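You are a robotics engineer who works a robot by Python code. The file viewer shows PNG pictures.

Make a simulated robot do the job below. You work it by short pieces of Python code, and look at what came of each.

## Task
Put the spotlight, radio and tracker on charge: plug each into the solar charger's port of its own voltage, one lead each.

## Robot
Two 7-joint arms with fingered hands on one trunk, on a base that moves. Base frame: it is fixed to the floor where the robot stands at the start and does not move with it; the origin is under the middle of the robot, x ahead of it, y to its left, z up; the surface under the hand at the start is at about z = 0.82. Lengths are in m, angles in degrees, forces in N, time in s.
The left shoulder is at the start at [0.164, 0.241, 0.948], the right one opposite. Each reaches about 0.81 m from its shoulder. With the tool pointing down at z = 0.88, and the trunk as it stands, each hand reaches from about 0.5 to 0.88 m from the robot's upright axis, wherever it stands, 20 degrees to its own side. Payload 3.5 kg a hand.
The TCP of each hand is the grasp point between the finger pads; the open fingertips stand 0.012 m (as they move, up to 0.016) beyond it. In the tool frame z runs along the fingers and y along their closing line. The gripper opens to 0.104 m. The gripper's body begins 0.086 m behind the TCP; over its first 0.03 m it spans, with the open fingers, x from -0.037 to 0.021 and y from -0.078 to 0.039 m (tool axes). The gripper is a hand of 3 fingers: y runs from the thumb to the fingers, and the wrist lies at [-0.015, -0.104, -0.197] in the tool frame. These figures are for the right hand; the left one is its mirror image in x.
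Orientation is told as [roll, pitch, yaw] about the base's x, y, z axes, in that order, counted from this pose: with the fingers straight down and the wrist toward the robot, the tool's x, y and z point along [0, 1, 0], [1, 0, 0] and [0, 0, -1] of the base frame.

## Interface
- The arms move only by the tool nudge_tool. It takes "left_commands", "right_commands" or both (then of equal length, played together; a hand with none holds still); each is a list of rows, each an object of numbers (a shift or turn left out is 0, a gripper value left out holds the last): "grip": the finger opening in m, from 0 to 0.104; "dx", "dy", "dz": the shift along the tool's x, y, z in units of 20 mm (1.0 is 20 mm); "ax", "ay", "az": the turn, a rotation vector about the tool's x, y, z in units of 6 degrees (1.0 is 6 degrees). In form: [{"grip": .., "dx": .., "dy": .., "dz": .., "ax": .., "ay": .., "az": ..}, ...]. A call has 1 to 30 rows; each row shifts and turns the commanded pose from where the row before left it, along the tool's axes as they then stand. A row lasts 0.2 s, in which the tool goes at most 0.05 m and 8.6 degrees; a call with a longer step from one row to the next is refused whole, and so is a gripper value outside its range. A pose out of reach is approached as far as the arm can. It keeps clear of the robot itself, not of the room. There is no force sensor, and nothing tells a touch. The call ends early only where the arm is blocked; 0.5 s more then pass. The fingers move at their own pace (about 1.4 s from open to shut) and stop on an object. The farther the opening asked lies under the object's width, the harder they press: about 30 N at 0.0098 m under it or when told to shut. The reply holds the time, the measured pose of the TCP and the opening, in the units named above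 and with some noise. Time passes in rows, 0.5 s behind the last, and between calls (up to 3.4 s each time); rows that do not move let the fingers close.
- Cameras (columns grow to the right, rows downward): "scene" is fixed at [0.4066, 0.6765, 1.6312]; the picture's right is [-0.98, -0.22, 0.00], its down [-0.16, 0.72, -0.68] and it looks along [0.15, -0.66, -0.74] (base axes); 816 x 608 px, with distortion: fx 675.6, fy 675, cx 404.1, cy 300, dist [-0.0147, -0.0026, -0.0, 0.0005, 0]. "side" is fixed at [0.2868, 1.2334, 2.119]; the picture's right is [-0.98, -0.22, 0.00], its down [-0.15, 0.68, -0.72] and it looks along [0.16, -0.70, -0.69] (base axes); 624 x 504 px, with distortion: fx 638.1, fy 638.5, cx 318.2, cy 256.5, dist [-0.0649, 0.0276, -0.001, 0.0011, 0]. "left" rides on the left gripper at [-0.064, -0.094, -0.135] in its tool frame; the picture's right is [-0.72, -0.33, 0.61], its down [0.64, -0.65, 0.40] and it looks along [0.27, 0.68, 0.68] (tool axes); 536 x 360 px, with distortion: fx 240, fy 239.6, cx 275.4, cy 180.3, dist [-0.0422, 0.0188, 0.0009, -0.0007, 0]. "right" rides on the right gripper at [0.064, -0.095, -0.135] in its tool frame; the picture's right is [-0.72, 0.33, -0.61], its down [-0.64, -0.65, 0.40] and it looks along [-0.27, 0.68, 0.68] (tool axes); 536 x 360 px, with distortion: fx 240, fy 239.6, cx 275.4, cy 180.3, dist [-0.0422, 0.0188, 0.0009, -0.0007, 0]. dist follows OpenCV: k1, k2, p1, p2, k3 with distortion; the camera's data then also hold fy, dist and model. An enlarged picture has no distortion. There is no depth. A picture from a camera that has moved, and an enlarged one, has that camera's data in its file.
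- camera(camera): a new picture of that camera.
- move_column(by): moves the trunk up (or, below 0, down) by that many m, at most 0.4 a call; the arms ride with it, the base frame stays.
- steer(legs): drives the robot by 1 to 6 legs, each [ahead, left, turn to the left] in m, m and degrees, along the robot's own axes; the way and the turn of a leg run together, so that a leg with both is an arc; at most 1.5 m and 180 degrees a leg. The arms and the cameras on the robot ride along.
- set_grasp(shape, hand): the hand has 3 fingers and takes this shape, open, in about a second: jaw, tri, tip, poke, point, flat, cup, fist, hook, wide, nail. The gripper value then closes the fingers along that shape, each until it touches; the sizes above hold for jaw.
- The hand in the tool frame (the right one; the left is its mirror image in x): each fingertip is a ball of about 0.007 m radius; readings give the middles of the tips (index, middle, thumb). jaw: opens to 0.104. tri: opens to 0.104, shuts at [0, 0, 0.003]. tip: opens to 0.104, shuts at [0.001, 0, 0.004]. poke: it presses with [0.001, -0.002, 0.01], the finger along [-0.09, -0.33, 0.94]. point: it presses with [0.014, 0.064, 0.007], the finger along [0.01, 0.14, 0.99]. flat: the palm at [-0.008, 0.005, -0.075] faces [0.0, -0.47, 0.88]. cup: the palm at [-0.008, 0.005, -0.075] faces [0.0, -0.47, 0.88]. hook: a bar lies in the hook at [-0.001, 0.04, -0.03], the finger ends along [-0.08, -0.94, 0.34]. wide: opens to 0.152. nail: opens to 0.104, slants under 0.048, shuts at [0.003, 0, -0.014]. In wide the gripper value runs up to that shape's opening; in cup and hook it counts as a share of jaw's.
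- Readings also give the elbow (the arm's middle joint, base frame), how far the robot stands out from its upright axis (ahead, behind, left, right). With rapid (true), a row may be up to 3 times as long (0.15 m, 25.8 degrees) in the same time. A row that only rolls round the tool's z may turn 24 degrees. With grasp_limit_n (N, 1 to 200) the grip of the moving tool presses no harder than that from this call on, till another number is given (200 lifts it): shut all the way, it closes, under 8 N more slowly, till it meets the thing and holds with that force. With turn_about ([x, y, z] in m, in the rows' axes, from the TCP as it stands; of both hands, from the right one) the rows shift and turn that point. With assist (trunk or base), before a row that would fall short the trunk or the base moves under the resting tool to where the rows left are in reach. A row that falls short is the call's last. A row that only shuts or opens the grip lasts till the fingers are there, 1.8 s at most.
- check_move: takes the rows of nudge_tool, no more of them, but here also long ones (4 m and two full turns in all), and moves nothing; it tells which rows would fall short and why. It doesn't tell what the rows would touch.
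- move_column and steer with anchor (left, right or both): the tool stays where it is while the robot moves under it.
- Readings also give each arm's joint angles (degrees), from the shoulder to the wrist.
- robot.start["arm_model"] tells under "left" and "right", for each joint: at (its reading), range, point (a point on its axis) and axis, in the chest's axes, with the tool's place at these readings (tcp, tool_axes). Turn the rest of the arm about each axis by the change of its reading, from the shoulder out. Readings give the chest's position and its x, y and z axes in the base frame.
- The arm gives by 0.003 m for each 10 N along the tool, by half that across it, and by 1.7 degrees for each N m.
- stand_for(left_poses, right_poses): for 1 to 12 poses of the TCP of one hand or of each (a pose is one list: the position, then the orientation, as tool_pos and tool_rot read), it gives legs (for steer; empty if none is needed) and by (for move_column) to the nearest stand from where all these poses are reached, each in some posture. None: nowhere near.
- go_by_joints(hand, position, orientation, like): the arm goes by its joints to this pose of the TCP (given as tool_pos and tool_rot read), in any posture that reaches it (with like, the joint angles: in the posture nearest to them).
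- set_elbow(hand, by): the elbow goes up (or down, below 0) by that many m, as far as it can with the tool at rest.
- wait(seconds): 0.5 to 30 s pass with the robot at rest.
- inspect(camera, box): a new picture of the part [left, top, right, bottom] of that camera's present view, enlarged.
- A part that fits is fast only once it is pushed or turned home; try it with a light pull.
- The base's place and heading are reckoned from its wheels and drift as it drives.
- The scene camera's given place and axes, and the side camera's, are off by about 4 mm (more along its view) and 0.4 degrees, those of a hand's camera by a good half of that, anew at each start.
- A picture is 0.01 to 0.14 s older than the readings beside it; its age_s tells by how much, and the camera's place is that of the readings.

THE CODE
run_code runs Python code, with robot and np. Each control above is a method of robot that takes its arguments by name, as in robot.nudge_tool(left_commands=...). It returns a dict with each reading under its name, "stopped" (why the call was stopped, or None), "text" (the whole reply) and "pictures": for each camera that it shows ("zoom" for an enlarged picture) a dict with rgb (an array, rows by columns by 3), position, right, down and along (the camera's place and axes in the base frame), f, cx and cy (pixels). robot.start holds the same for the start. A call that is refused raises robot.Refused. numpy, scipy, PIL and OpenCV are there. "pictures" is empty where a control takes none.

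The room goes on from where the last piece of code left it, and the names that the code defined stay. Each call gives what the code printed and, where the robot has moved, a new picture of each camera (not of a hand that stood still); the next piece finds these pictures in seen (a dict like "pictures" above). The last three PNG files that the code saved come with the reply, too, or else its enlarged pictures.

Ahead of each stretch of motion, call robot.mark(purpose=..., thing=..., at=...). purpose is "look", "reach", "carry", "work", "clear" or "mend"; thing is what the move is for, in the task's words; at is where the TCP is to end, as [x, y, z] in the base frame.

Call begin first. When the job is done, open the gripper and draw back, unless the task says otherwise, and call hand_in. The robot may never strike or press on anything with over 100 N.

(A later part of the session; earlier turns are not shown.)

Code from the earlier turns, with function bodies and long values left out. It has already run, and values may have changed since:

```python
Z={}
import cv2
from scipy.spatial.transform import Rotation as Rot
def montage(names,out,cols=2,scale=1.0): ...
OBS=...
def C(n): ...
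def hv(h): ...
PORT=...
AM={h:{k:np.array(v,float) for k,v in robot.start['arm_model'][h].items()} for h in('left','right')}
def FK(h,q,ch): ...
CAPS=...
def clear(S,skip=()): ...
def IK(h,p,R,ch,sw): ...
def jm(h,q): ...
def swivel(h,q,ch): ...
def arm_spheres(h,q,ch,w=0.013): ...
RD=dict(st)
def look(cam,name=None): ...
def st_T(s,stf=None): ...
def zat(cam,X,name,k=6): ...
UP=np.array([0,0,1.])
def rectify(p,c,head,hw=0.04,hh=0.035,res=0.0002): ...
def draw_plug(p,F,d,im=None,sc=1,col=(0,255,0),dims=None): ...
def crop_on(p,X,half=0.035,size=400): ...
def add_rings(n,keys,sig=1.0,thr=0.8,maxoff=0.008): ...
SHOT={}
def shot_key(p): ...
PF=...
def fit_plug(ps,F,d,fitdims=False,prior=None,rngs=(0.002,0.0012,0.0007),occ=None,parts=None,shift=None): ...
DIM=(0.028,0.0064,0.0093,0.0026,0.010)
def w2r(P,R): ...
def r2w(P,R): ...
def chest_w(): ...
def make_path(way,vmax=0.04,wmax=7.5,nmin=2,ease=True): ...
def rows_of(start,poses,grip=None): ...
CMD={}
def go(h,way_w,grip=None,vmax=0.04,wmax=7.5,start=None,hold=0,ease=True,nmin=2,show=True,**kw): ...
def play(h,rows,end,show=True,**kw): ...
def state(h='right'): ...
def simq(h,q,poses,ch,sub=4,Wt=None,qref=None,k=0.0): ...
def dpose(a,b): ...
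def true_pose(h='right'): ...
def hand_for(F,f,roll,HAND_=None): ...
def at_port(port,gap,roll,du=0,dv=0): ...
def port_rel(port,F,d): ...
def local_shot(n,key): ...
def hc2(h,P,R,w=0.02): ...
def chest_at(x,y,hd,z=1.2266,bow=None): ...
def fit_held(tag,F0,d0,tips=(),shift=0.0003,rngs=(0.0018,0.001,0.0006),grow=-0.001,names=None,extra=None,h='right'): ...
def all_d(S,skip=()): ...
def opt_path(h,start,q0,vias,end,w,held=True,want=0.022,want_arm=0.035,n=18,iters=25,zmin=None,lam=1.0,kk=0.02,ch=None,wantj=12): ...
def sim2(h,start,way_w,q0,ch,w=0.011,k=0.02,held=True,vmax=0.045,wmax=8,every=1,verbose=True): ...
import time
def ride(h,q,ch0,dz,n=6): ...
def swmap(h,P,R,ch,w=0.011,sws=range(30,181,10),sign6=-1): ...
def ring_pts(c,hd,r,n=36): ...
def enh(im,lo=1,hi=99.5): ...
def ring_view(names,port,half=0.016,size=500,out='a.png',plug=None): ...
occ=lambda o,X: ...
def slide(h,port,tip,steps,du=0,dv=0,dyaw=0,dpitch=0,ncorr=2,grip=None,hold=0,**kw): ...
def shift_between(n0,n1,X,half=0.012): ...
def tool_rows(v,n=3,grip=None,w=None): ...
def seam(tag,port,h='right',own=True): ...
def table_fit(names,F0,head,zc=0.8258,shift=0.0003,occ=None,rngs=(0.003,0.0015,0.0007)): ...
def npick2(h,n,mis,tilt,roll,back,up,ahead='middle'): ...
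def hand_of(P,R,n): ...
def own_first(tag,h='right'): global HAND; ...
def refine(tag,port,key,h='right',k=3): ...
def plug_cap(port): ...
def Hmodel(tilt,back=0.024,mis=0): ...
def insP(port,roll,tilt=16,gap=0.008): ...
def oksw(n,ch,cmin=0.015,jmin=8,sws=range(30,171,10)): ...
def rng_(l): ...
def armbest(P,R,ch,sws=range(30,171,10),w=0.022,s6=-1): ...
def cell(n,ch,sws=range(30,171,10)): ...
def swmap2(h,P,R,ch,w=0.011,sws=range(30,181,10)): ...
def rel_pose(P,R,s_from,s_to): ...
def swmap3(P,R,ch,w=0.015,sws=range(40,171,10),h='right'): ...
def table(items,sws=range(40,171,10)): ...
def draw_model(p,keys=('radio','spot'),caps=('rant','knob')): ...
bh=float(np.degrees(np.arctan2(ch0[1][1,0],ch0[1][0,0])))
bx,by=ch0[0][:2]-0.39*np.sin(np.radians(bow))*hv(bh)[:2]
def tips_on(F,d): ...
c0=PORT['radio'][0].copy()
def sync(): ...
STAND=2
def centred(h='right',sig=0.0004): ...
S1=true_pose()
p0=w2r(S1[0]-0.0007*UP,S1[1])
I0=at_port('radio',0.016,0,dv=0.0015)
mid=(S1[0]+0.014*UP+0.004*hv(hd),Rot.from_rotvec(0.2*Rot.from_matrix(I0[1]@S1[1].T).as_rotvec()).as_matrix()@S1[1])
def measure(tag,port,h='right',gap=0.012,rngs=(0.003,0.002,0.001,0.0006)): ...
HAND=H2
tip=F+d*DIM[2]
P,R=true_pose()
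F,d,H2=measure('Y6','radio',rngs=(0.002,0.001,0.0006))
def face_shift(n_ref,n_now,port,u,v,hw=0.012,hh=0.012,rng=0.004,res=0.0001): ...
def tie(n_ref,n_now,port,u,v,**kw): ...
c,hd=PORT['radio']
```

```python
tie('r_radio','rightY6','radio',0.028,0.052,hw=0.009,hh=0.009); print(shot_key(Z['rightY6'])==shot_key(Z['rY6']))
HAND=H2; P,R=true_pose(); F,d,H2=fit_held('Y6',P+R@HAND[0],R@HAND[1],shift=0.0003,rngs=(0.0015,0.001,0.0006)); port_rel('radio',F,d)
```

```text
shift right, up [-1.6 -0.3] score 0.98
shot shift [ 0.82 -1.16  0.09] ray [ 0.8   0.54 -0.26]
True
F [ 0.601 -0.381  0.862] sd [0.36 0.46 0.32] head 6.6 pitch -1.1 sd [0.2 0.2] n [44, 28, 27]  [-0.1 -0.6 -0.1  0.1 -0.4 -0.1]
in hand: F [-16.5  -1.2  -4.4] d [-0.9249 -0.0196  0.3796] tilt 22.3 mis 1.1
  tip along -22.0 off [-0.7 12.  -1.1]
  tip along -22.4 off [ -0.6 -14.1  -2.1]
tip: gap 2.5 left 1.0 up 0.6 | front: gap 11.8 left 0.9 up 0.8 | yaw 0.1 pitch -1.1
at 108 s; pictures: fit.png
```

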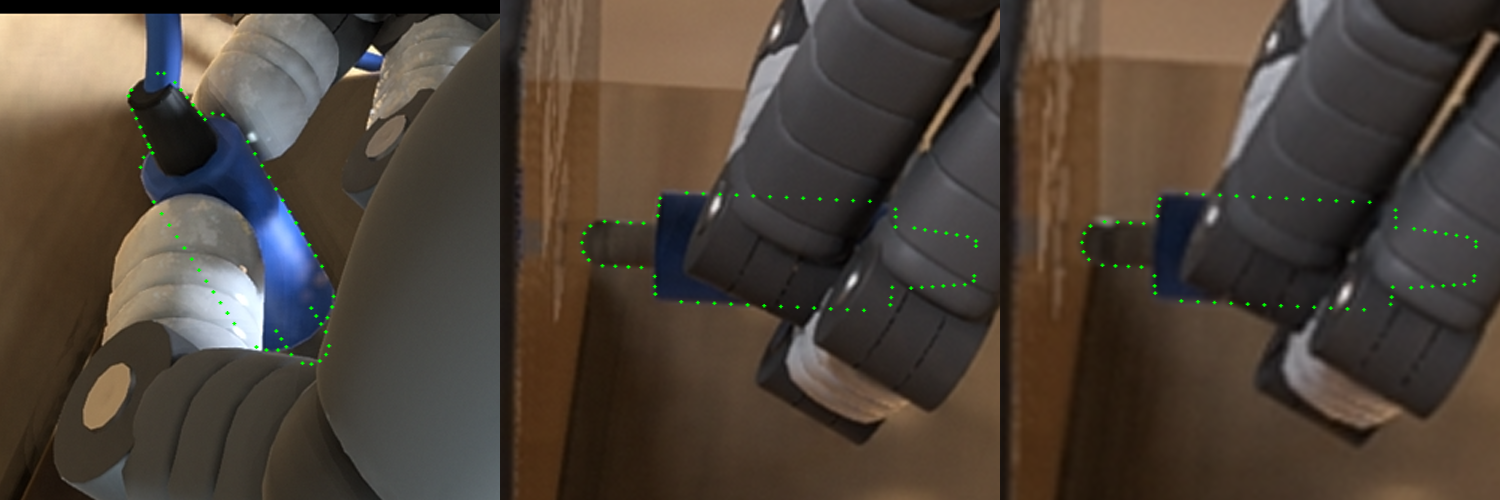

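```python
HAND=H2; tip=F+d*DIM[2]; c,hd=PORT['radio']; f=hv(hd)
slide('right','radio',tip,[0.0015,0.0038],du=-0.0005,dv=-0.0002,dpitch=0.5,ncorr=1)
def push(steps,force,hd,h='right'):
    P,R=r2w(*CMD[h]); poses=[w2r(P+s*hv(hd),R) for s in steps]; return play(h,rows_of(w2r(P,R),poses),poses[-1],grasp_limit_n=force)
push((0.0003,0.003,0.007,0.011,0.0145,0.017),30,hd)
F,d=seam('Y7','radio'); state()
ring_view(['rY7','sY7','dY7'],'radio',half=0.02)
for X in([0.605,-0.32,0.825],[0.607,-0.32,0.926],[0.706,-0.331,1.1]): print(shift_between('sceneY6','sceneY7',np.array(X)))
```

```text
rows 2 t 108.9 stopped None | err mm [-0.6 -2.   0.7] deg [ 0.12 -0.03 -0.02] | w 0.0091 tips [[0.0031, 0.0112, -0.0139], [-0.0087, -0.003, -0.0544], [0.0036, -0.0149, -0.015]]
q [-15.4, 71.2, -74.3, 98.3, -77.5, -42.8, 107.3] swivel -176 chest [0.182, -0.2878, 1.423] base [0.1767, -0.293, 58.8]
rows 6 t 110.5 stopped None | err mm [-7.  -2.2 -0.5] deg [-0.02  0.36  0.08] | w 0.0071 tips [[0.0046, 0.0101, -0.0124], [-0.0097, -0.002, -0.0577], [0.0032, -0.0123, -0.0154]]
q [-14.5, 72.0, -73.8, 97.1, -78.7, -40.9, 109.9] swivel -180 chest [0.1826, -0.2875, 1.424] base [0.1767, -0.293, 58.8]
F [ 0.6123 -0.3816  0.8618] sd [0.66 0.69 0.61] head 5.7 pitch -0.6 sd [0.3 0.3] n [39, 16, 16]  [-0.1  0.5  1.  -0.6  0.5 -0.6]
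in hand: F [-13.1  -1.5  -6.4] d [-0.9265 -0.0355  0.3746] tilt 22.0 mis 2.0
  tip along -19.1 off [ 0.1 10.9  1.2]
  tip along -18.1 off [ -0.4 -11.5  -2.2]
tip: gap -8.6 left -1.1 up 0.5 | front: gap 0.7 left -0.9 up 0.6 | yaw -0.8 pitch -0.6
clear hand (0.0033, 'radio', 15) arm (0.089, 'radio', 5)
(array([-0.36, -0.72]), 0.99)
(array([-0.24, -2.28]), 0.9)
(array([-0.36, -0.12]), 1.0)
at 110 s; pictures: scene, right, side, fit.png, a.png
```

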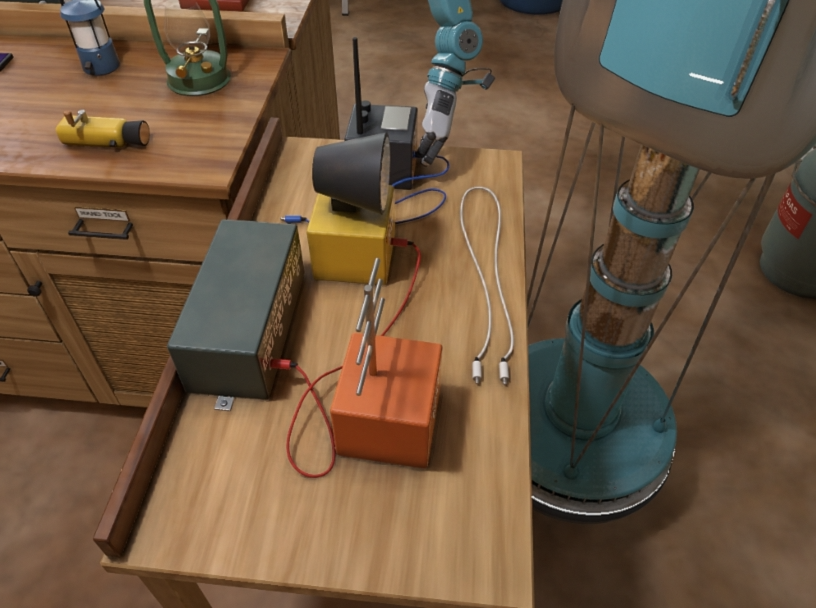

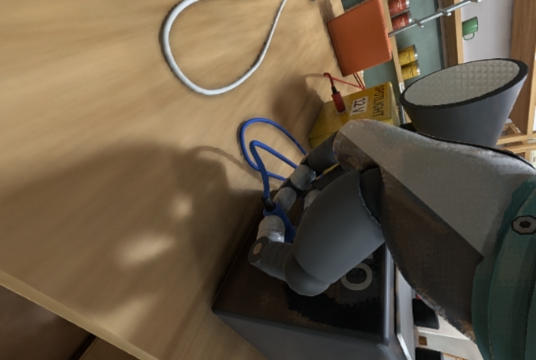

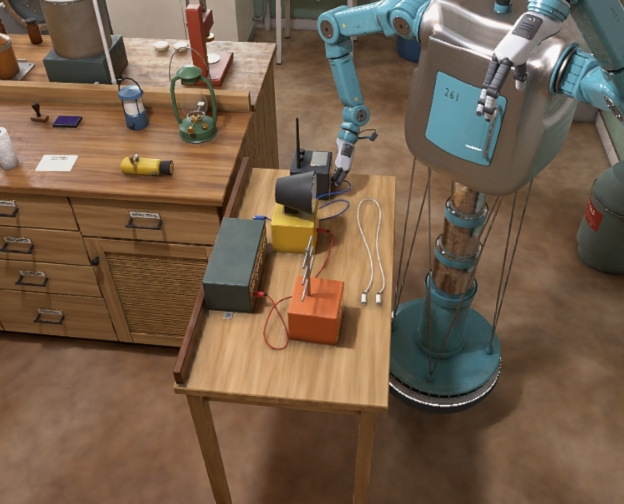

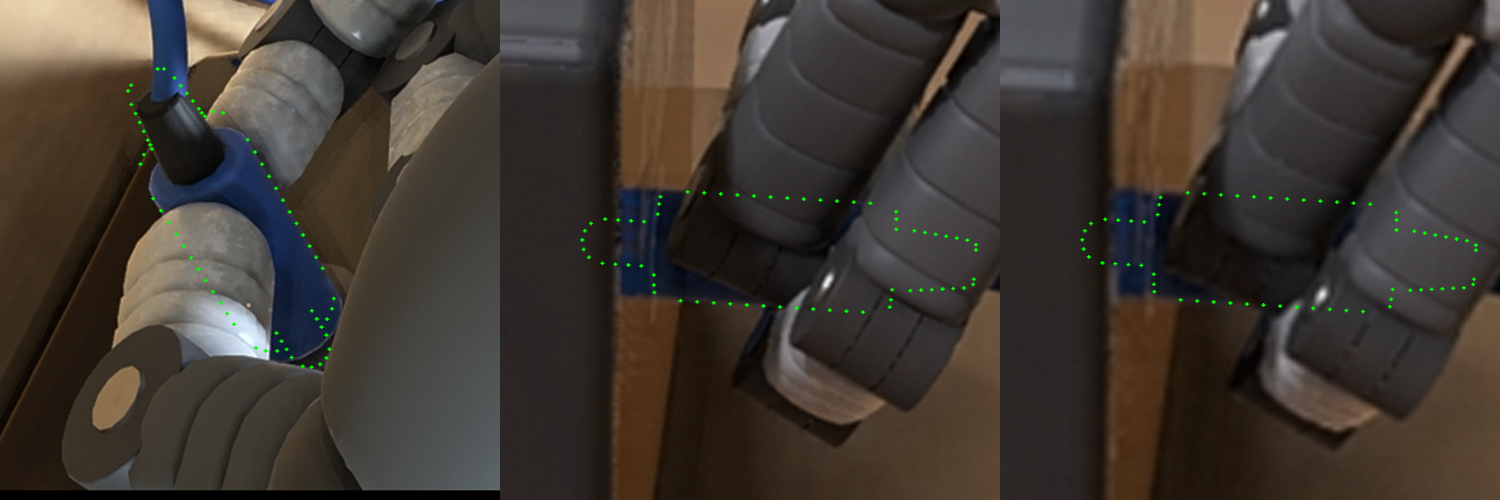

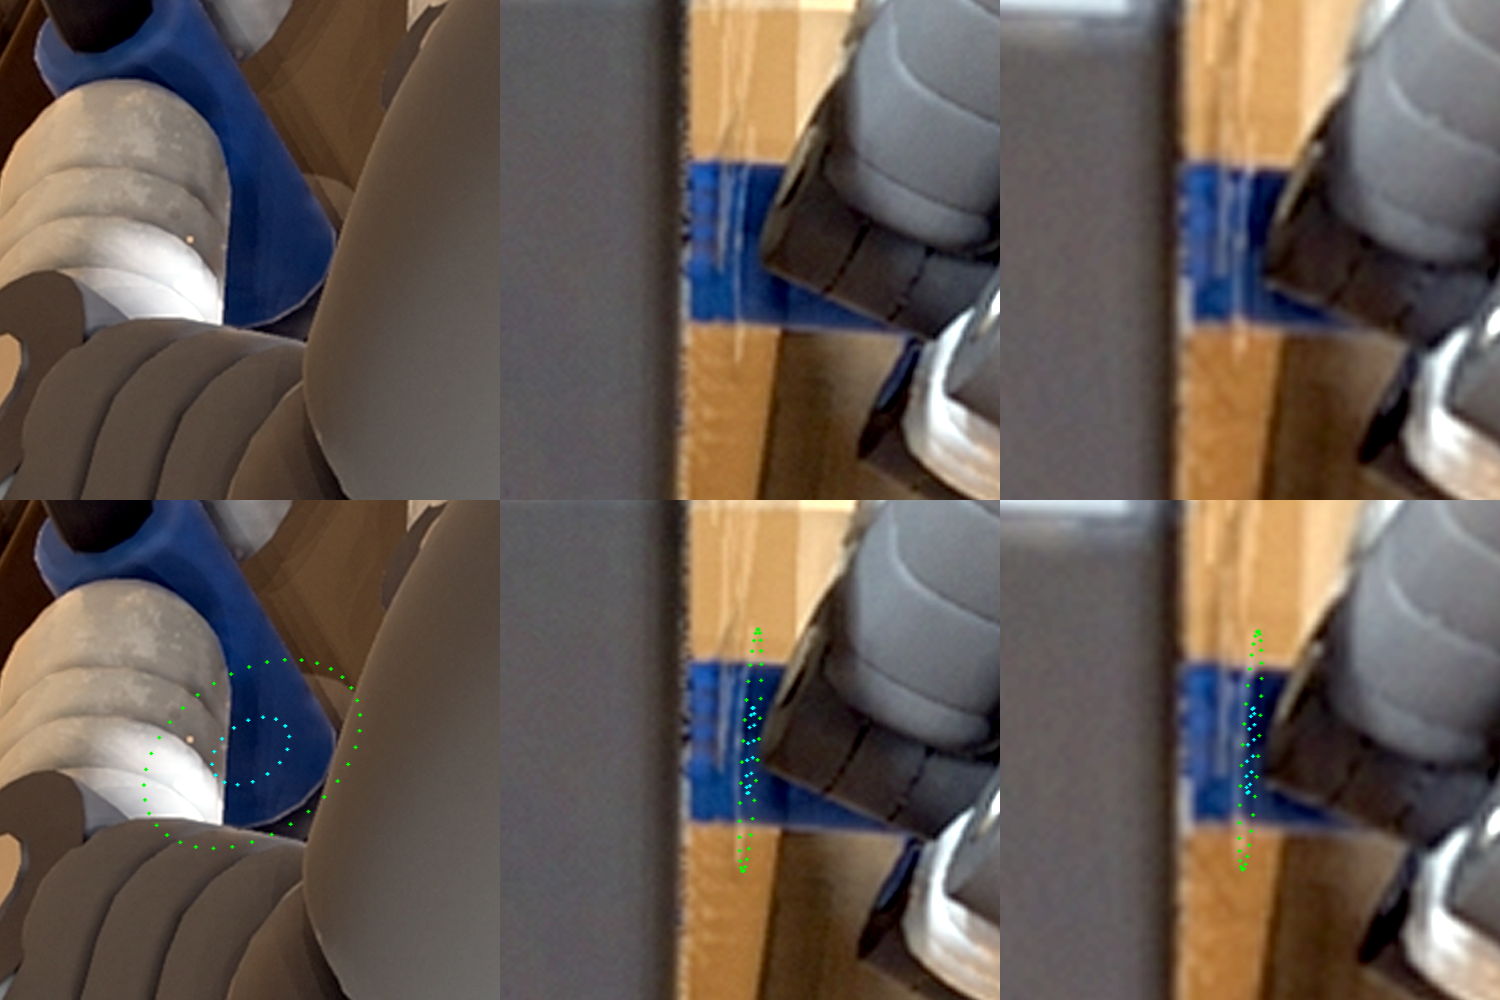

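```python
robot.mark(purpose="work",thing="light pull on the blue lead's plug in the radio",at=[float(x) for x in CMD['right'][0]-0.013*hv(5)])
push((-0.0035,-0.008,-0.0115,-0.0135),3,hd)
F,d=seam('Y8','radio')
ring_view(['sY8','dY8'],'radio',half=0.016)
Xb2=PF['bl2'][0]-0.012*hv(12); zat('scene',Xb2,'sY8b',6); zat('side',Xb2,'dY8b',6)
F2,d2,_,qs=fit_plug([C('sY8b'),C('dY8b')],PF['bl2'][0],hv(PF['bl2'][1]),prior=lambda F,d: np.r_[(F[2]-0.8256)/0.0003,d[2]/0.005],rngs=(0.003,0.0015,0.0007),shift=0.0003); PF['bl2']=(F2,float(np.degrees(np.arctan2(d2[1],d2[0]))))
montage([draw_plug(crop_on(q,F2-0.012*d2,0.04,400),F2,d2) for q in qs],'b.png')
```

```text
rows 4 t 111.7 stopped None | err mm [ 4.4 -0.9  0.7] deg [ 0.23 -0.11 -0.12] | w 0.0076 tips [[0.0041, 0.0098, -0.0135], [-0.0089, -0.0029, -0.0572], [0.0015, -0.0133, -0.0148]]
q [-15.2, 71.7, -73.8, 97.8, -77.9, -42.3, 108.2] swivel -178 chest [0.1826, -0.2867, 1.4236] base [0.1767, -0.293, 58.8]
F [ 0.6132 -0.3811  0.8613] sd [0.53 0.62 0.55] head 8.1 pitch -1.6 sd [0.3 0.3] n [41, 20, 21]  [ 0.2  0.2  0.7  0.1 -0.2 -0.1]
in hand: F [-18.6  -0.9  -2.6] d [-0.9175  0.0099  0.3975] tilt 23.4 mis -0.6
  tip along -25.1 off [-0.3 10.9 -0.9]
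  tip along -23.4 off [ -1.4 -12.2  -2.9]
tip: gap -9.6 left -0.3 up -0.2 | front: gap -0.4 left -0.5 up 0.1 | yaw 1.6 pitch -1.6
F [ 0.8116 -0.1872  0.8256] sd [0.27 0.45 0.3 ] head 12.1 pitch 0.1 sd [0.3 0.3] n [65, 65]  [-0.1  0.   0.1 -0.1]
at 112 s; pictures: scene, right, side, fit.png, a.png, b.png
```

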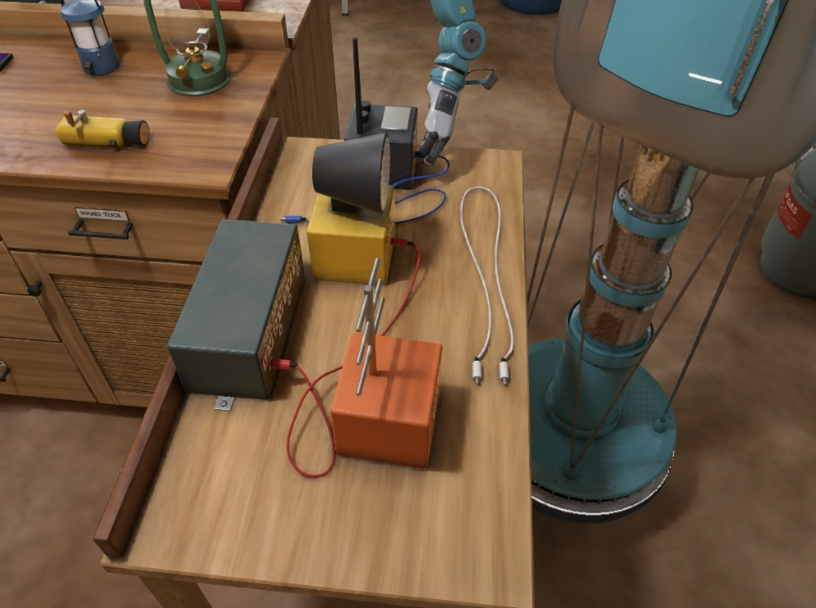

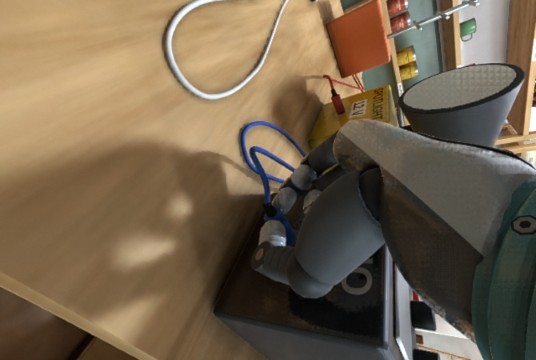

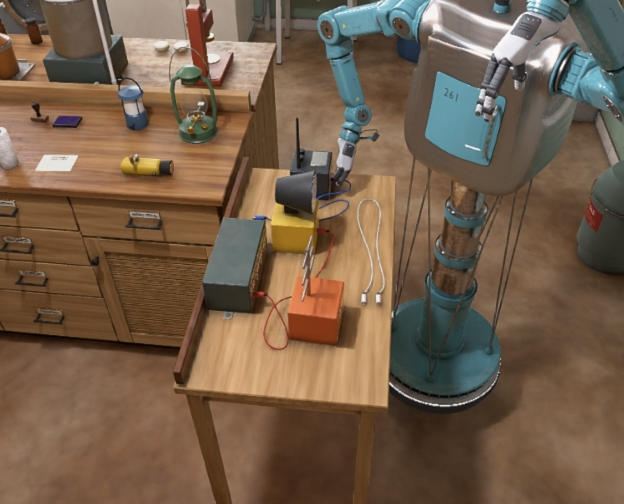

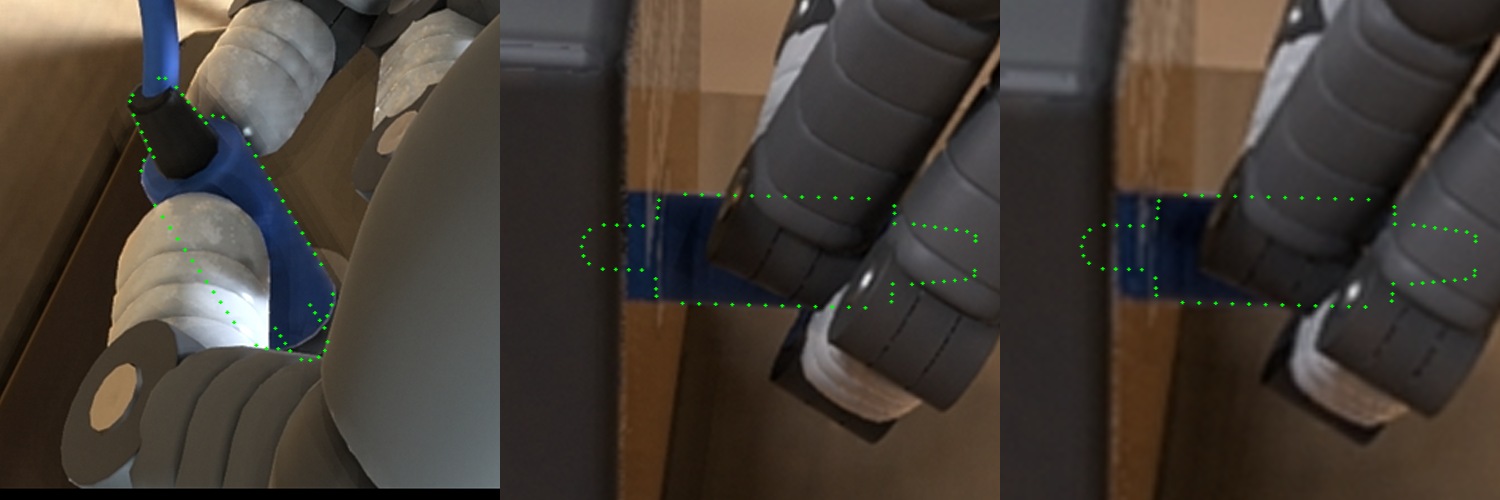

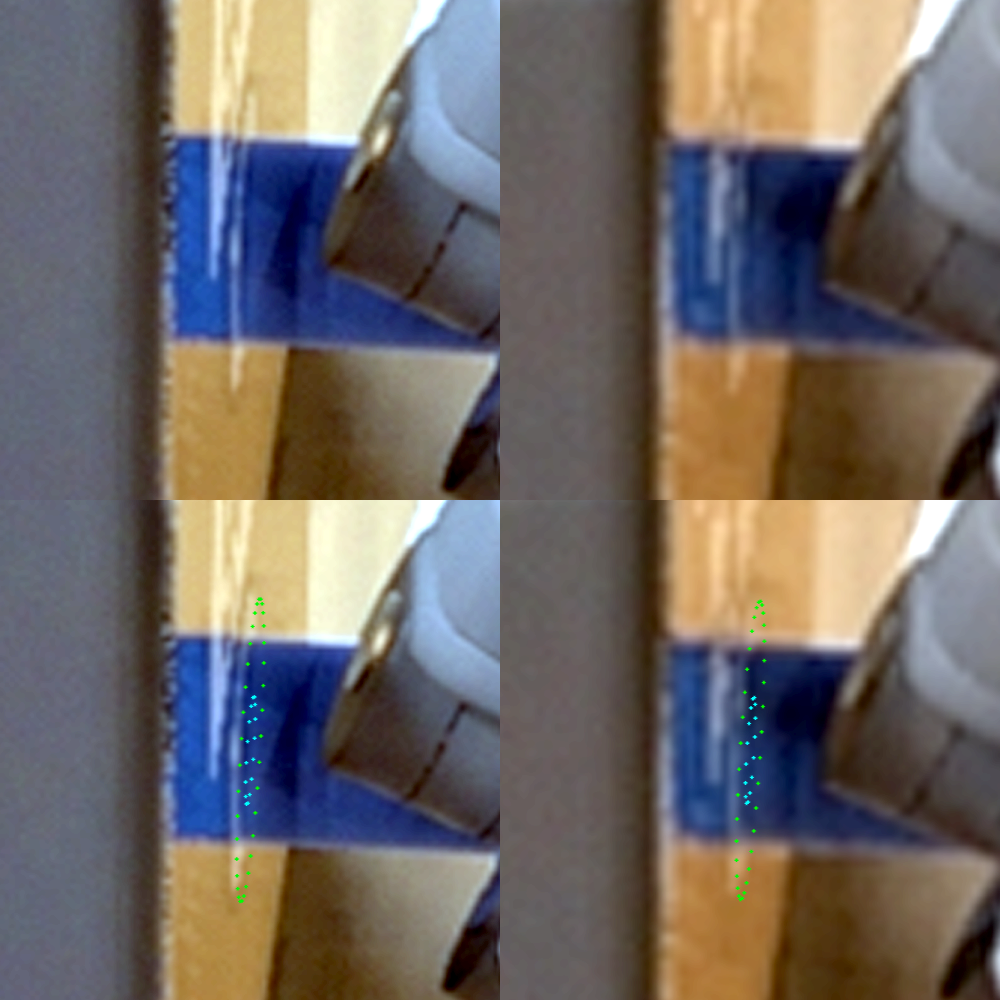

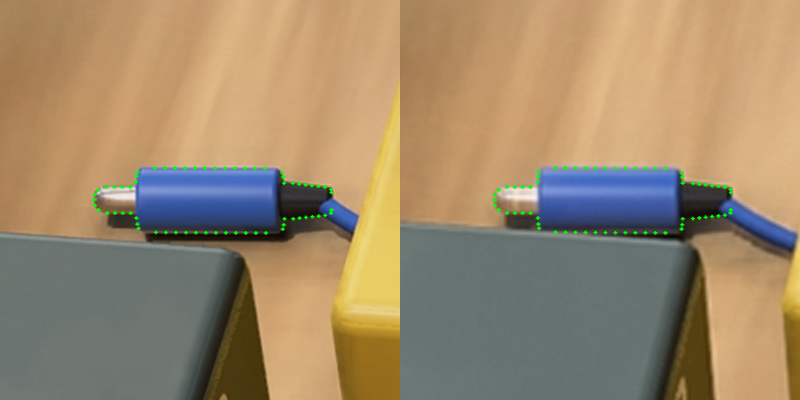

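```python
CAPS['pRadio']=plug_cap('radio')
def arm_range(P,R,ch,sws=(90,100,110,120,130)):
    s=''
    for sw in sws:
        c=[q for q in IK('right',P,R,ch,sw) if q[5]<0]
        if not c: s+='     -- '; continue
        b=max(c,key=lambda q:jm('right',q)); H,A=arm_spheres('right',b,ch,0.022); s+=' %3.0f/%-3.0f'%(clear(A)[0]*1000,jm('right',b))
    return s
for z in(1.23,1.19):
    ch=chest_at(bx,by,bh,z); print('z',z)
    for tilt,roll,mis in((2,0,0),(2,0,8),(6,0,8),(18,0,0),(18,8,0),(18,12,0),(18,12,-6),(18,0,18)):
        P,R=npick2('right','bl2',mis,tilt,roll,0.0235,0.0005); print('in place',tilt,roll,mis,hc2('right',P,R,0.022).ljust(11),arm_range(P,R,ch))
    for Fx,Fy,hh in((0.84,-0.183,12),(0.85,-0.18,12),(0.85,-0.18,22),(0.85,-0.19,22),(0.84,-0.19,28),(0.85,-0.19,32)):
        PF['tmp']=(np.array([Fx,Fy,0.8257]),hh); P,R=npick2('right','tmp',0,22,0,0.0238,0.0005); print('moved',Fx,Fy,hh,hc2('right',P,R,0.022).ljust(11),arm_range(P,R,ch))
    print('9V',arm_range(*insP('9',66,18,0.0),ch),arm_range(*insP('9',66,18,0.018),ch))
```

```text
z 1.23
in place 2 0 0 13radio41     27/57   31/52   34/41   34/26   34/3  
in place 2 0 8 23radio41     31/57   35/47   37/36   39/22   38/5  
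in place 6 0 8 13radio41     27/58   31/50   34/39   35/24   34/3  
in place 18 0 0 -14radio41    -2/41    1/39    4/39    6/45    7/-0 
in place 18 8 0 2radio41     -10/43   -6/43   -3/43   -1/38    0/10 
in place 18 12 0 8spot34      -15/42  -11/42   -7/42   -4/21   -1/8  
in place 18 12 -6 9spot35      -20/41  -16/41  -12/41   -9/19   -5/8  
in place 18 0 18 4radio41      22/49   26/50   28/38   29/21   30/-2 
moved 0.84 -0.183 12 -15radio41     9/46   12/45   15/49   17/49   18/-4 
moved 0.85 -0.18 12 -5radio41     16/49   19/50   21/52   22/44   23/-7 
moved 0.85 -0.18 22 17radio41     29/52   33/52   35/38   37/18   37/-12
moved 0.85 -0.19 22 16radio41     34/49   37/49   39/37   40/17   40/-11
moved 0.84 -0.19 28 21radio41     36/49   40/47   42/33   43/15   43/-9 
moved 0.85 -0.19 32 25rail22      46/52   50/41   52/28   52/12   51/-7 
9V   -2/17   15/22   30/27   43/24   46/13    -3/16   14/21   30/26   30/23   30/13 
z 1.19
in place 2 0 0 13radio41     29/43   33/36   35/23   37/29   36/10 
in place 2 0 8 23radio41     36/49   39/45   41/38   41/24   41/8  
in place 6 0 8 13radio41     30/44   33/37   36/24   37/27   36/9  
in place 18 0 0 -14radio41    -1/30    2/20    4/6     6/37    7/34 
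in place 18 8 0 2radio41      -9/34   -6/24   -2/10   -1/35    0/35 
in place 18 12 0 8spot34      -13/34   -9/28   -7/10   -4/34   -1/34 
in place 18 12 -6 9spot35      -18/33  -14/28  -12/10   -9/33   -6/33 
in place 18 0 18 4radio41      24/36   28/28   29/12   30/25   30/3  
moved 0.84 -0.183 12 -15radio41    10/34   13/25   16/9    18/41   19/6  
moved 0.85 -0.18 12 -5radio41     17/36   20/28   23/13   24/43   24/1  
moved 0.85 -0.18 22 17radio41     32/39   35/32   37/18   38/24   39/-5 
moved 0.85 -0.19 22 16radio41     36/36   39/28   41/13   42/23   41/-5 
moved 0.84 -0.19 28 21radio41     39/36   42/28   44/13   44/19   44/-4 
moved 0.85 -0.19 32 25rail22      49/41   52/34   54/22   55/15   53/-4 
9V  -11/11   10/17   28/23   44/22   45/12   -12/10    9/16   28/23   31/22   30/11
at 112 s; pictures: none, as the robot has not moved
```

```python
ch0=chest_w(); q0=np.array(RD['right_joint angles']); S1=true_pose(); f=hv(6.5)
G1=npick2('right','bl2',7,3,0,0.022,0.0005); top=(G1[0]+0.212*UP,G1[1])
CAPS.pop('pRadio')
Rm=hand_for(c0,hv(18),15,Hmodel(12))[1]
vias=[(S1[0]-0.012*f+0.03*UP,S1[1]),(np.array([0.565,-0.325,0.95]),Rm),(np.array([0.655,-0.272,1.015]),Rm),(np.array([0.74,-0.24,1.03]),Rm)]
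t=time.time(); wB=opt_path('right',S1,q0,vias,top,0.022,held=False,ch=ch0,wantj=15,want=0.028,want_arm=0.04,iters=12,n=14); print(time.time()-t)
CAPS['pRadio']=plug_cap('radio')
q1=sim2('right',S1,wB,q0,ch0,w=0.022,held=False)
q2,ch2=ride('right',q1,ch0,-0.19,n=12); print(np.round(q2),swivel('right',q2,ch2))
q3=sim2('right',FK('right',q2,ch2)[:2],[G1],q2,ch2,w=0.022,held=False)
PF['tmp']=(np.array([0.842,-0.19,0.8257]),27); G2=npick2('right','tmp',0,22,0,0.0238,0.0005)
q4=sim2('right',G1,[npick2('right','tmp',5,3,0,0.022,0.0005),G2],q3,ch2,w=0.022,held=False)
```

```text
14.09667420387268
0 [ 0.592 -0.379  0.86 ] hand 6 pRadio20 | sw-177 arm 98radio self 206 jm 43 [-14  73 -76 101 -75 -42 105]
1 [ 0.581 -0.367  0.886] hand 25 pRadio20 | sw180 arm 120radio self 190 jm 34 [-11  78 -77 110 -67 -41  95]
2 [ 0.574 -0.347  0.921] hand 32 radio20 | sw169 arm 139rant self 175 jm 24 [ -6  84 -78 120 -53 -35  82]
3 [ 0.574 -0.324  0.954] hand 47 radio20 | sw155 arm 119rant self 160 jm 16 [  1  89 -77 128 -34 -30  67]
4 [ 0.595 -0.304  0.982] hand 64 radio20 | sw144 arm 98rant self 175 jm 14 [  6  94 -73 130 -12 -23  51]
5 [ 0.627 -0.286  1.001] hand 38 head5 | sw137 arm 81rant self 206 jm 16 [  5  97 -63 128  14 -17  31]
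6 [ 0.66  -0.267  1.016] hand 27 head5 | sw133 arm 76rant self 230 jm 22 [ -6  99 -46 122  47 -13   3]
7 [ 0.694 -0.246  1.024] hand 28 head5 | sw134 arm 78rant self 260 jm 29 [-25 101 -25 115  88 -10 -33]
8 [ 0.729 -0.226  1.027] hand 29 head5 | sw118 arm 86rant self 295 jm 39 [-18  91 -19 105 105 -25 -54]
9 [ 0.765 -0.205  1.026] hand 31 head5 | sw99 arm 105rant self 313 jm 52 [ -6  78 -17  92 105 -42 -63]
10 [ 0.786 -0.193  1.024] hand 43 head5 | sw91 arm 110rant self 304 jm 58 [  3  71 -19  83 106 -50 -68]
11 [ 0.793 -0.189  1.023] hand 49 head5 | sw88 arm 111rant self 300 jm 57 [  6  70 -19  80 107 -52 -70]
[ -4.  76. -12.  86. 114. -46. -73.] 97.89445404009331
0 [ 0.793 -0.189  0.828] hand 29 spot9 | sw97 arm 35rant self 310 jm 51 [ -3  75 -13  85 113 -46 -73]
1 [ 0.793 -0.189  0.815] hand 22 radio41 | sw96 arm 33rant self 306 jm 52 [ -1  72 -15  83 112 -46 -74]
2 [ 0.793 -0.189  0.811] hand 19 radio41 | sw95 arm 33rant self 305 jm 53 [ -1  72 -15  83 111 -46 -74]
0 [ 0.797 -0.19   0.811] hand 25 radio41 | sw94 arm 34rant self 303 jm 52 [  1  71 -16  81 112 -49 -77]
1 [ 0.809 -0.193  0.811] hand 41 spot9 | sw89 arm 40rant self 298 jm 53 [  7  68 -17  74 111 -57 -84]
2 [ 0.826 -0.197  0.811] hand 27 rail24 | sw84 arm 40rant self 291 jm 50 [ 15  65 -19  66 110 -65 -93]
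3 [ 0.827 -0.197  0.812] hand 30 rail22 | sw90 arm 46rant self 299 jm 51 [  4  69 -14  74 113 -55 -95]
4 [ 0.827 -0.196  0.813] hand 34 rail22 | sw95 arm 45rant self 304 jm 49 [ -7  71  -8  81 115 -43 -96]
5 [ 0.828 -0.196  0.813] hand 23 radio41 | sw97 arm 40rant self 306 jm 49 [-14  71  -4  85 115 -37 -97]
6 [ 0.828 -0.196  0.813] hand 19 radio41 | sw97 arm 38rant self 305 jm 50 [-16  71  -2  86 114 -35 -96]
at 112 s; pictures: none, as the robot has not moved
```

```python
HANDsave=HAND; HAND=Hmodel(19)
E9=hand_for(PORT['9'][0]-0.02*hv(6.5)+0.002*hv(96.5),hv(6.5),66)
hf=lambda p,hh,r_: hand_for(np.array(p),hv(hh),r_)
vias9=[hf((0.84,-0.18,0.90),25,8),hf((0.83,-0.11,0.985),18,30),hf((0.76,-0.02,0.985),10,55),hf((0.70,-0.02,0.92),6.5,65)]
sim2('right',G2,vias9+[E9],q4,ch2)
t=time.time(); w9=opt_path('right',G2,q4,vias9,E9,0.011,ch=ch2,wantj=15,want=0.02,want_arm=0.035,iters=20,n=18); print(time.time()-t)
q5=sim2('right',G2,w9,q4,ch2); HAND=HANDsave
```

```text
0 [ 0.827 -0.196  0.824] hand 20 radio41 | sw99 arm 38rant self 309 jm 48 [-18  73   0  88 113 -35 -93]
1 [ 0.826 -0.193  0.857] hand 30 rail43 | sw105 arm 34rant self 319 jm 37 [-29  81   8  94 111 -33 -83]
2 [ 0.824 -0.185  0.899] hand 33 rant41 | sw100 arm 28rant self 322 jm 30 [-36  84  23 100  96 -42 -63]
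3 [ 0.821 -0.165  0.938] hand 36 head33 | sw103 arm 48rant self 321 jm 33 [-33  93  22 103  90 -47 -47]
4 [ 0.818 -0.14   0.966] hand 34 head33 | sw114 arm 93rant self 304 jm 31 [-35 108  21 103  91 -47 -34]
5 [ 0.814 -0.114  0.976] hand 38 head33 | sw125 arm 105head self 278 jm 25 [-41 121  23 100  94 -48 -26]
6 [ 0.8   -0.084  0.977] hand 38 ch2 | sw132 arm 110head self 251 jm 13 [-48 134  26  94  99 -52 -21]
7 [ 0.778 -0.052  0.978] hand 32 ch5 | sw138 arm 130head self 225 jm 1 [-54 146  29  86 105 -58 -19]
8 [ 0.751 -0.032  0.978] hand 25 ch5 | sw127 arm 119a1 self 221 jm -1 [-65 148  45  78  98 -75 -14]
9 [ 0.716 -0.031  0.962] hand 23 ch15 | sw124 arm 95a1 self 223 jm -1 [-67 148  48  84  96 -83  -7]
10 [ 0.688 -0.031  0.929] hand 18 ch43 | sw129 arm 79a1 self 218 jm -3 [-66 150  44  88  99 -81  -2]
11 [ 0.686 -0.036  0.887] hand 20 ch43 | sw135 arm 73a1 self 213 jm -6 [-68 153  38  87 101 -76  -1]
12 [ 0.693 -0.044  0.863] hand 12 spot22 | sw139 arm 69a1 self 210 jm -9 [-70 156  34  84 102 -72  -2]
13 [ 0.697 -0.046  0.856] hand 9 spot22 | sw141 arm 65a2 self 208 jm -11 [-72 158  33  82 104 -70  -3]
9.978364706039429
0 [ 0.828 -0.196  0.824] hand 20 radio41 | sw99 arm 38rant self 309 jm 48 [-18  73  -1  88 113 -35 -93]
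1 [ 0.827 -0.193  0.855] hand 28 rail43 | sw105 arm 35rant self 319 jm 40 [-26  81   5  93 112 -33 -83]
2 [ 0.826 -0.184  0.895] hand 37 rant41 | sw102 arm 31rant self 322 jm 33 [-33  85  18  98 100 -40 -66]
3 [ 0.824 -0.166  0.932] hand 40 head33 | sw106 arm 51rant self 321 jm 35 [-31  94  17 101  94 -44 -50]
4 [ 0.82  -0.143  0.959] hand 36 head33 | sw117 arm 91rant self 304 jm 33 [-33 109  17 102  94 -44 -37]
5 [ 0.814 -0.118  0.975] hand 36 head33 | sw126 arm 105head self 279 jm 26 [-39 121  20 100  95 -45 -28]
6 [ 0.799 -0.091  0.98 ] hand 42 ch2 | sw133 arm 110head self 253 jm 14 [-45 133  23  97  99 -49 -21]
7 [ 0.771 -0.062  0.983] hand 39 head23 | sw139 arm 123head self 228 jm 3 [-50 144  26  92 103 -55 -16]
8 [ 0.74  -0.045  0.983] hand 30 head22 | sw127 arm 128a1 self 226 jm 2 [-61 145  43  87  97 -72 -10]
9 [ 0.71  -0.037  0.962] hand 28 ch15 | sw123 arm 88a1 self 224 jm -2 [-68 148  50  85  94 -81  -6]
10 [ 0.688 -0.034  0.927] hand 18 ch43 | sw128 arm 80a1 self 220 jm -2 [-67 149  44  89  98 -81  -2]
11 [ 0.687 -0.037  0.886] hand 19 ch43 | sw134 arm 75a1 self 215 jm -6 [-68 153  38  87 100 -76  -1]
12 [ 0.693 -0.043  0.863] hand 12 spot22 | sw138 arm 70head self 211 jm -8 [-70 155  35  84 102 -72  -2]
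13 [ 0.697 -0.046  0.856] hand 9 spot22 | sw140 arm 66a2 self 209 jm -10 [-72 157  33  82 103 -71  -3]
at 112 s; pictures: none, as the robot has not moved
```

```python
HAND=Hmodel(19)
for z in(1.233,1.26):
    ch=chest_at(bx,by,bh,z)
    for hh in(22,27):
        PF['tmp']=(np.array([0.846,-0.186,0.8257]),hh); G2=npick2('right','tmp',0,22,0,0.0238,0.0005)
        for sw in(105,112,118,124):
            for q in IK('right',*G2,ch,sw):
                if q[5]<0 and q[1]<90 and jm('right',q)>0:
                    poses=make_path([G2]+w9,0.045,8); Q=simq('right',q,poses,ch,qref=AM['right']['at'],k=0.02)
                    print(z,hh,sw,np.round(q).astype(int),'->',np.round(Q[-1]).astype(int),'sw %.0f'%swivel('right',Q[-1],ch),'min jm %.0f'%min(jm('right',x) for x in Q),'min arm %.0f'%(1000*min(clear(arm_spheres('right',x,ch)[1])[0] for x in Q)))
HAND=HANDsave
```

```text
1.233 22 105 [-14  76 -11  88 118 -26 -92] -> [-72 157  33  82 103 -71  -3] sw 140 min jm -10 min arm 35
1.233 22 112 [ -7  81 -23  88 129 -22 -98] -> [  67   26  -77   63   51 -105  -16] sw 77 min jm 0 min arm -50
1.233 22 118 [  10   84  -44   88  141  -19 -107] -> [  67   26  -77   63   51 -105  -16] sw 77 min jm 0 min arm -29
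1.233 22 124 [  53   86  -91   88  157  -17 -120] -> [ 77  26 -97  63  68 -96 -11] sw 95 min jm 11 min arm 6
1.233 27 105 [ -10   76  -14   85  124  -31 -102] -> [-72 157  34  82 102 -71  -3] sw 139 min jm -10 min arm 37
1.233 27 112 [  -2   81  -27   85  135  -27 -108] -> [  67   26  -77   63   51 -105  -16] sw 77 min jm 0 min arm -46
1.233 27 118 [  15   84  -49   85  146  -24 -116] -> [  67   26  -77   63   51 -105  -16] sw 77 min jm 0 min arm -26
1.233 27 124 [  54   85  -91   85  159  -22 -125] -> [ 77  26 -98  63  68 -96 -11] sw 95 min jm 12 min arm 7
1.26 22 105 [  1  74 -28  81 122 -25 -98] -> [  63   20  -74   52   46 -101  -21] sw 73 min jm 3 min arm -23
1.26 22 112 [  11   77  -44   81  134  -22 -105] -> [ 65  21 -79  52  51 -99 -19] sw 78 min jm 5 min arm -15
1.26 22 118 [  26   79  -63   81  147  -19 -114] -> [ 69  21 -88  52  59 -96 -17] sw 87 min jm 10 min arm -2
1.26 22 124 [  47   80  -88   81  163  -17 -126] -> [  76   21 -105   52   72  -89  -14] sw 102 min jm 8 min arm 18
1.26 27 105 [   4   73  -31   78  128  -30 -107] -> [  63   21  -75   52   47 -100  -20] sw 74 min jm 3 min arm -21
1.26 27 112 [  14   77  -46   78  139  -27 -114] -> [ 66  21 -81  52  52 -98 -19] sw 80 min jm 6 min arm -12
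1.26 27 118 [  28   79  -65   78  150  -25 -121] -> [ 69  21 -90  52  60 -95 -16] sw 88 min jm 11 min arm 0
1.26 27 124 [  47   80  -88   78  163  -23 -130] -> [  75   21 -104   52   72  -90  -14] sw 102 min jm 7 min arm 18
at 112 s; pictures: none, as the robot has not moved
```

```python
HAND=Hmodel(19); R9={}
for z,hh,sw in((1.26,24,123),(1.24,24,126)):
    ch=chest_at(bx,by,bh,z); PF['tmp']=(np.array([0.846,-0.186,0.8257]),hh); G2=npick2('right','tmp',0,22,0,0.0238,0.0005)
    q4=[q for q in IK('right',*G2,ch,sw) if q[5]<0 and q[1]<90 and jm('right',q)>-3][0]; print(z,np.round(q4),hc2('right',*G2,0.022))
    t=time.time(); w9=opt_path('right',G2,q4,vias9,E9,0.011,ch=ch,wantj=12,want=0.02,want_arm=0.038,iters=25,n=18,lam=0.7); print(time.time()-t)
    q5=sim2('right',G2,w9,q4,ch); R9[z]=w9
HAND=HANDsave
```

```text
1.26 [  43.   80.  -84.   80.  160.  -20. -126.] 17radio41
28.525588035583496
0 [ 0.832 -0.19   0.824] hand 20 radio41 | sw122 arm 38rant self 314 jm 11 [  48   81  -86   81  153  -21 -118]
1 [ 0.832 -0.184  0.855] hand 23 rail43 | sw117 arm 38rant self 317 jm 33 [ 60  83 -92  85 131 -26 -94]
2 [ 0.83  -0.169  0.895] hand 50 head33 | sw108 arm 43rant self 316 jm 54 [ 71  83 -93  89 107 -37 -68]
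3 [ 0.822 -0.146  0.926] hand 32 ch5 | sw101 arm 52rant self 311 jm 52 [ 78  79 -92  92  91 -49 -50]
4 [ 0.808 -0.123  0.947] hand 25 ch5 | sw97 arm 62rant self 303 jm 50 [ 83  73 -92  94  82 -60 -37]
5 [ 0.791 -0.1    0.958] hand 24 ch2 | sw96 arm 59rant self 290 jm 45 [ 86  65 -93  93  77 -70 -28]
6 [ 0.768 -0.077  0.965] hand 27 ch2 | sw95 arm 61rant self 274 jm 36 [ 88  56 -95  89  76 -79 -21]
7 [ 0.74  -0.055  0.97 ] hand 19 head22 | sw96 arm 74rant self 257 jm 28 [ 89  47 -97  84  76 -87 -16]
8 [ 0.709 -0.041  0.965] hand 28 head22 | sw97 arm 96rant self 239 jm 22 [ 89  37 -99  77  78 -93 -12]
9 [ 0.688 -0.036  0.93 ] hand 18 ch43 | sw99 arm 53a1 self 223 jm 22 [  84   30 -100   68   79  -93  -11]
10 [ 0.687 -0.038  0.887] hand 16 spot22 | sw101 arm 37a1 self 209 jm 24 [  80   24 -103   58   77  -91  -13]
11 [ 0.693 -0.044  0.863] hand 11 spot22 | sw103 arm 27a2 self 200 jm 26 [  77   21 -105   53   75  -89  -14]
12 [ 0.697 -0.046  0.856] hand 9 spot22 | sw104 arm 23head self 198 jm 26 [  76   20 -106   52   74  -89  -14]
1.24 [  63.   84. -103.   85.  165.  -18. -127.] 17radio41
25.66499662399292
0 [ 0.832 -0.191  0.824] hand 19 radio41 | sw124 arm 40rant self 319 jm 7 [  67   85 -105   86  157  -19 -120]
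1 [ 0.832 -0.187  0.855] hand 23 rail43 | sw118 arm 38rant self 321 jm 30 [  75   88 -106   90  134  -23  -97]
2 [ 0.832 -0.177  0.895] hand 44 rant41 | sw109 arm 39rant self 322 jm 44 [  82   89 -103   94  110  -34  -72]
3 [ 0.828 -0.161  0.932] hand 45 head33 | sw102 arm 49rant self 320 jm 46 [ 88  87 -99  98  95 -46 -54]
4 [ 0.82  -0.141  0.958] hand 37 head33 | sw97 arm 60rant self 315 jm 43 [ 92  82 -97 101  85 -57 -41]
5 [ 0.809 -0.12   0.973] hand 32 head33 | sw95 arm 66rant self 305 jm 44 [ 95  75 -97 100  79 -67 -31]
6 [ 0.794 -0.099  0.974] hand 36 head33 | sw96 arm 62rant self 292 jm 40 [ 96  66 -99  97  77 -75 -24]
7 [ 0.772 -0.077  0.973] hand 32 ch5 | sw97 arm 62rant self 275 jm 33 [  96   57 -100   92   77  -82  -18]
8 [ 0.745 -0.056  0.971] hand 22 head22 | sw99 arm 76rant self 257 jm 27 [  96   47 -102   86   78  -88  -13]
9 [ 0.711 -0.041  0.961] hand 28 ch15 | sw100 arm 93a1 self 240 jm 22 [  94   38 -103   80   80  -93   -9]
10 [ 0.688 -0.036  0.928] hand 18 ch43 | sw101 arm 50a1 self 228 jm 21 [  90   32 -104   73   82  -94   -7]
11 [ 0.687 -0.038  0.886] hand 16 spot22 | sw103 arm 35a2 self 217 jm 23 [  85   27 -106   65   80  -92   -9]
12 [ 0.693 -0.044  0.863] hand 11 spot22 | sw106 arm 27a2 self 211 jm 25 [  82   24 -109   62   78  -90  -10]
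13 [ 0.697 -0.046  0.856] hand 9 spot22 | sw106 arm 26a2 self 209 jm 25 [  82   24 -110   60   77  -90  -10]
at 112 s; pictures: none, as the robot has not moved
```

```python
ch0=chest_w(); q0=np.array(RD['right_joint angles']); S1=true_pose()
top=(G1[0]+0.197*UP,G1[1]); wy=[(S1[0]-0.004*f+0.011*UP,S1[1])]+wB[1:-2]+[(wB[-2][0]-0.008*UP,wB[-2][1]),top]
q1=sim2('right',S1,wy,q0,ch0,w=0.022,held=False,vmax=0.042,wmax=7.5)
st_=w2r(*S1); poses=make_path([st_]+[w2r(*w) for w in wy],0.042,7.5); rows=[{'grip':0.022}]+rows_of(st_,poses)
r=robot.check_move(right_commands=rows); print(r['text'])
if 'every row' in r['text']:
    robot.mark(purpose="reach",thing="blue lead's other plug behind the spotlight",at=[float(x) for x in w2r(*G1)[0]])
    play('right',rows,poses[-1]); look('right','rZ0'); state()
    F,d=seam('Z0','radio',own=False)
```

```text
0 [ 0.593 -0.383  0.862] hand 7 pRadio0 | sw-176 arm 101radio self 209 jm 43 [-14  73 -76 101 -76 -44 107]
1 [ 0.583 -0.372  0.888] hand 23 radio15 | sw-178 arm 121radio self 194 jm 34 [-12  78 -77 110 -69 -42  98]
2 [ 0.574 -0.347  0.92 ] hand 32 radio20 | sw169 arm 139rant self 176 jm 24 [ -6  84 -78 120 -53 -36  82]
3 [ 0.574 -0.324  0.954] hand 47 radio20 | sw155 arm 120rant self 160 jm 16 [  0  89 -77 128 -34 -30  67]
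4 [ 0.595 -0.304  0.982] hand 64 radio20 | sw144 arm 98rant self 175 jm 14 [  5  94 -72 130 -12 -23  51]
5 [ 0.627 -0.286  1.001] hand 38 head5 | sw137 arm 81rant self 206 jm 16 [  5  97 -63 128  14 -17  31]
6 [ 0.66  -0.267  1.016] hand 27 head5 | sw133 arm 76rant self 231 jm 22 [ -7  99 -46 122  47 -13   3]
7 [ 0.695 -0.246  1.025] hand 28 head5 | sw134 arm 78rant self 261 jm 29 [-26 102 -24 115  90 -10 -34]
8 [ 0.73  -0.225  1.026] hand 29 head5 | sw117 arm 86rant self 296 jm 40 [-19  90 -18 104 105 -26 -54]
9 [ 0.765 -0.205  1.016] hand 25 head5 | sw97 arm 97rant self 310 jm 54 [ -5  75 -17  90 104 -43 -63]
10 [ 0.786 -0.193  1.01 ] hand 37 head5 | sw89 arm 99rant self 299 jm 59 [  3  69 -18  81 105 -50 -70]
11 [ 0.793 -0.189  1.008] hand 43 head5 | sw86 arm 99rant self 295 jm 59 [  6  67 -19  77 105 -52 -72]
every row is in reach
right fingertips at the last pose, as now bent (base frame): [[0.782, -0.204, 1.021], [0.796, -0.213, 1.065], [0.791, -0.226, 1.023]]
rows 13 t 116.2 stopped None | err mm [-4.  -2.1 -1.7] deg [ 0.13 -0.07  0.15] | w 0.0215 tips [[0.0018, 0.0179, -0.0135], [-0.0082, -0.0042, -0.0467], [0.0025, -0.019, -0.0142]]
q [10.5, 72.1, -30.4, 78.8, 112.8, -46.7, -73.6] swivel 95 chest [0.1816, -0.287, 1.4203] base [0.1767, -0.293, 58.8]
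clear hand (0.0378, 'head', 5) arm (0.1008, 'rant', 13)
F [ 0.613  -0.381   0.8613] sd [0.77 3.05 2.31] head 10.0 pitch 1.6 sd [0.6 0.4] n [53, 55]  [0.2 0.2 0.2 0. ]
in hand: F [ 235.9 -122.   133.4] d [-0.9867 -0.1606  0.0245] tilt 1.4 mis 9.2
  tip along 204.9 off [ -31.9  172.8 -151.9]
  tip along 210.2 off [ -26.1  136.7 -152.8]
tip: gap -9.5 left 0.1 up 0.4 | front: gap -0.2 left -0.4 up 0.1 | yaw 3.5 pitch 1.6
at 116 s; pictures: scene, right, side, fit.png
```

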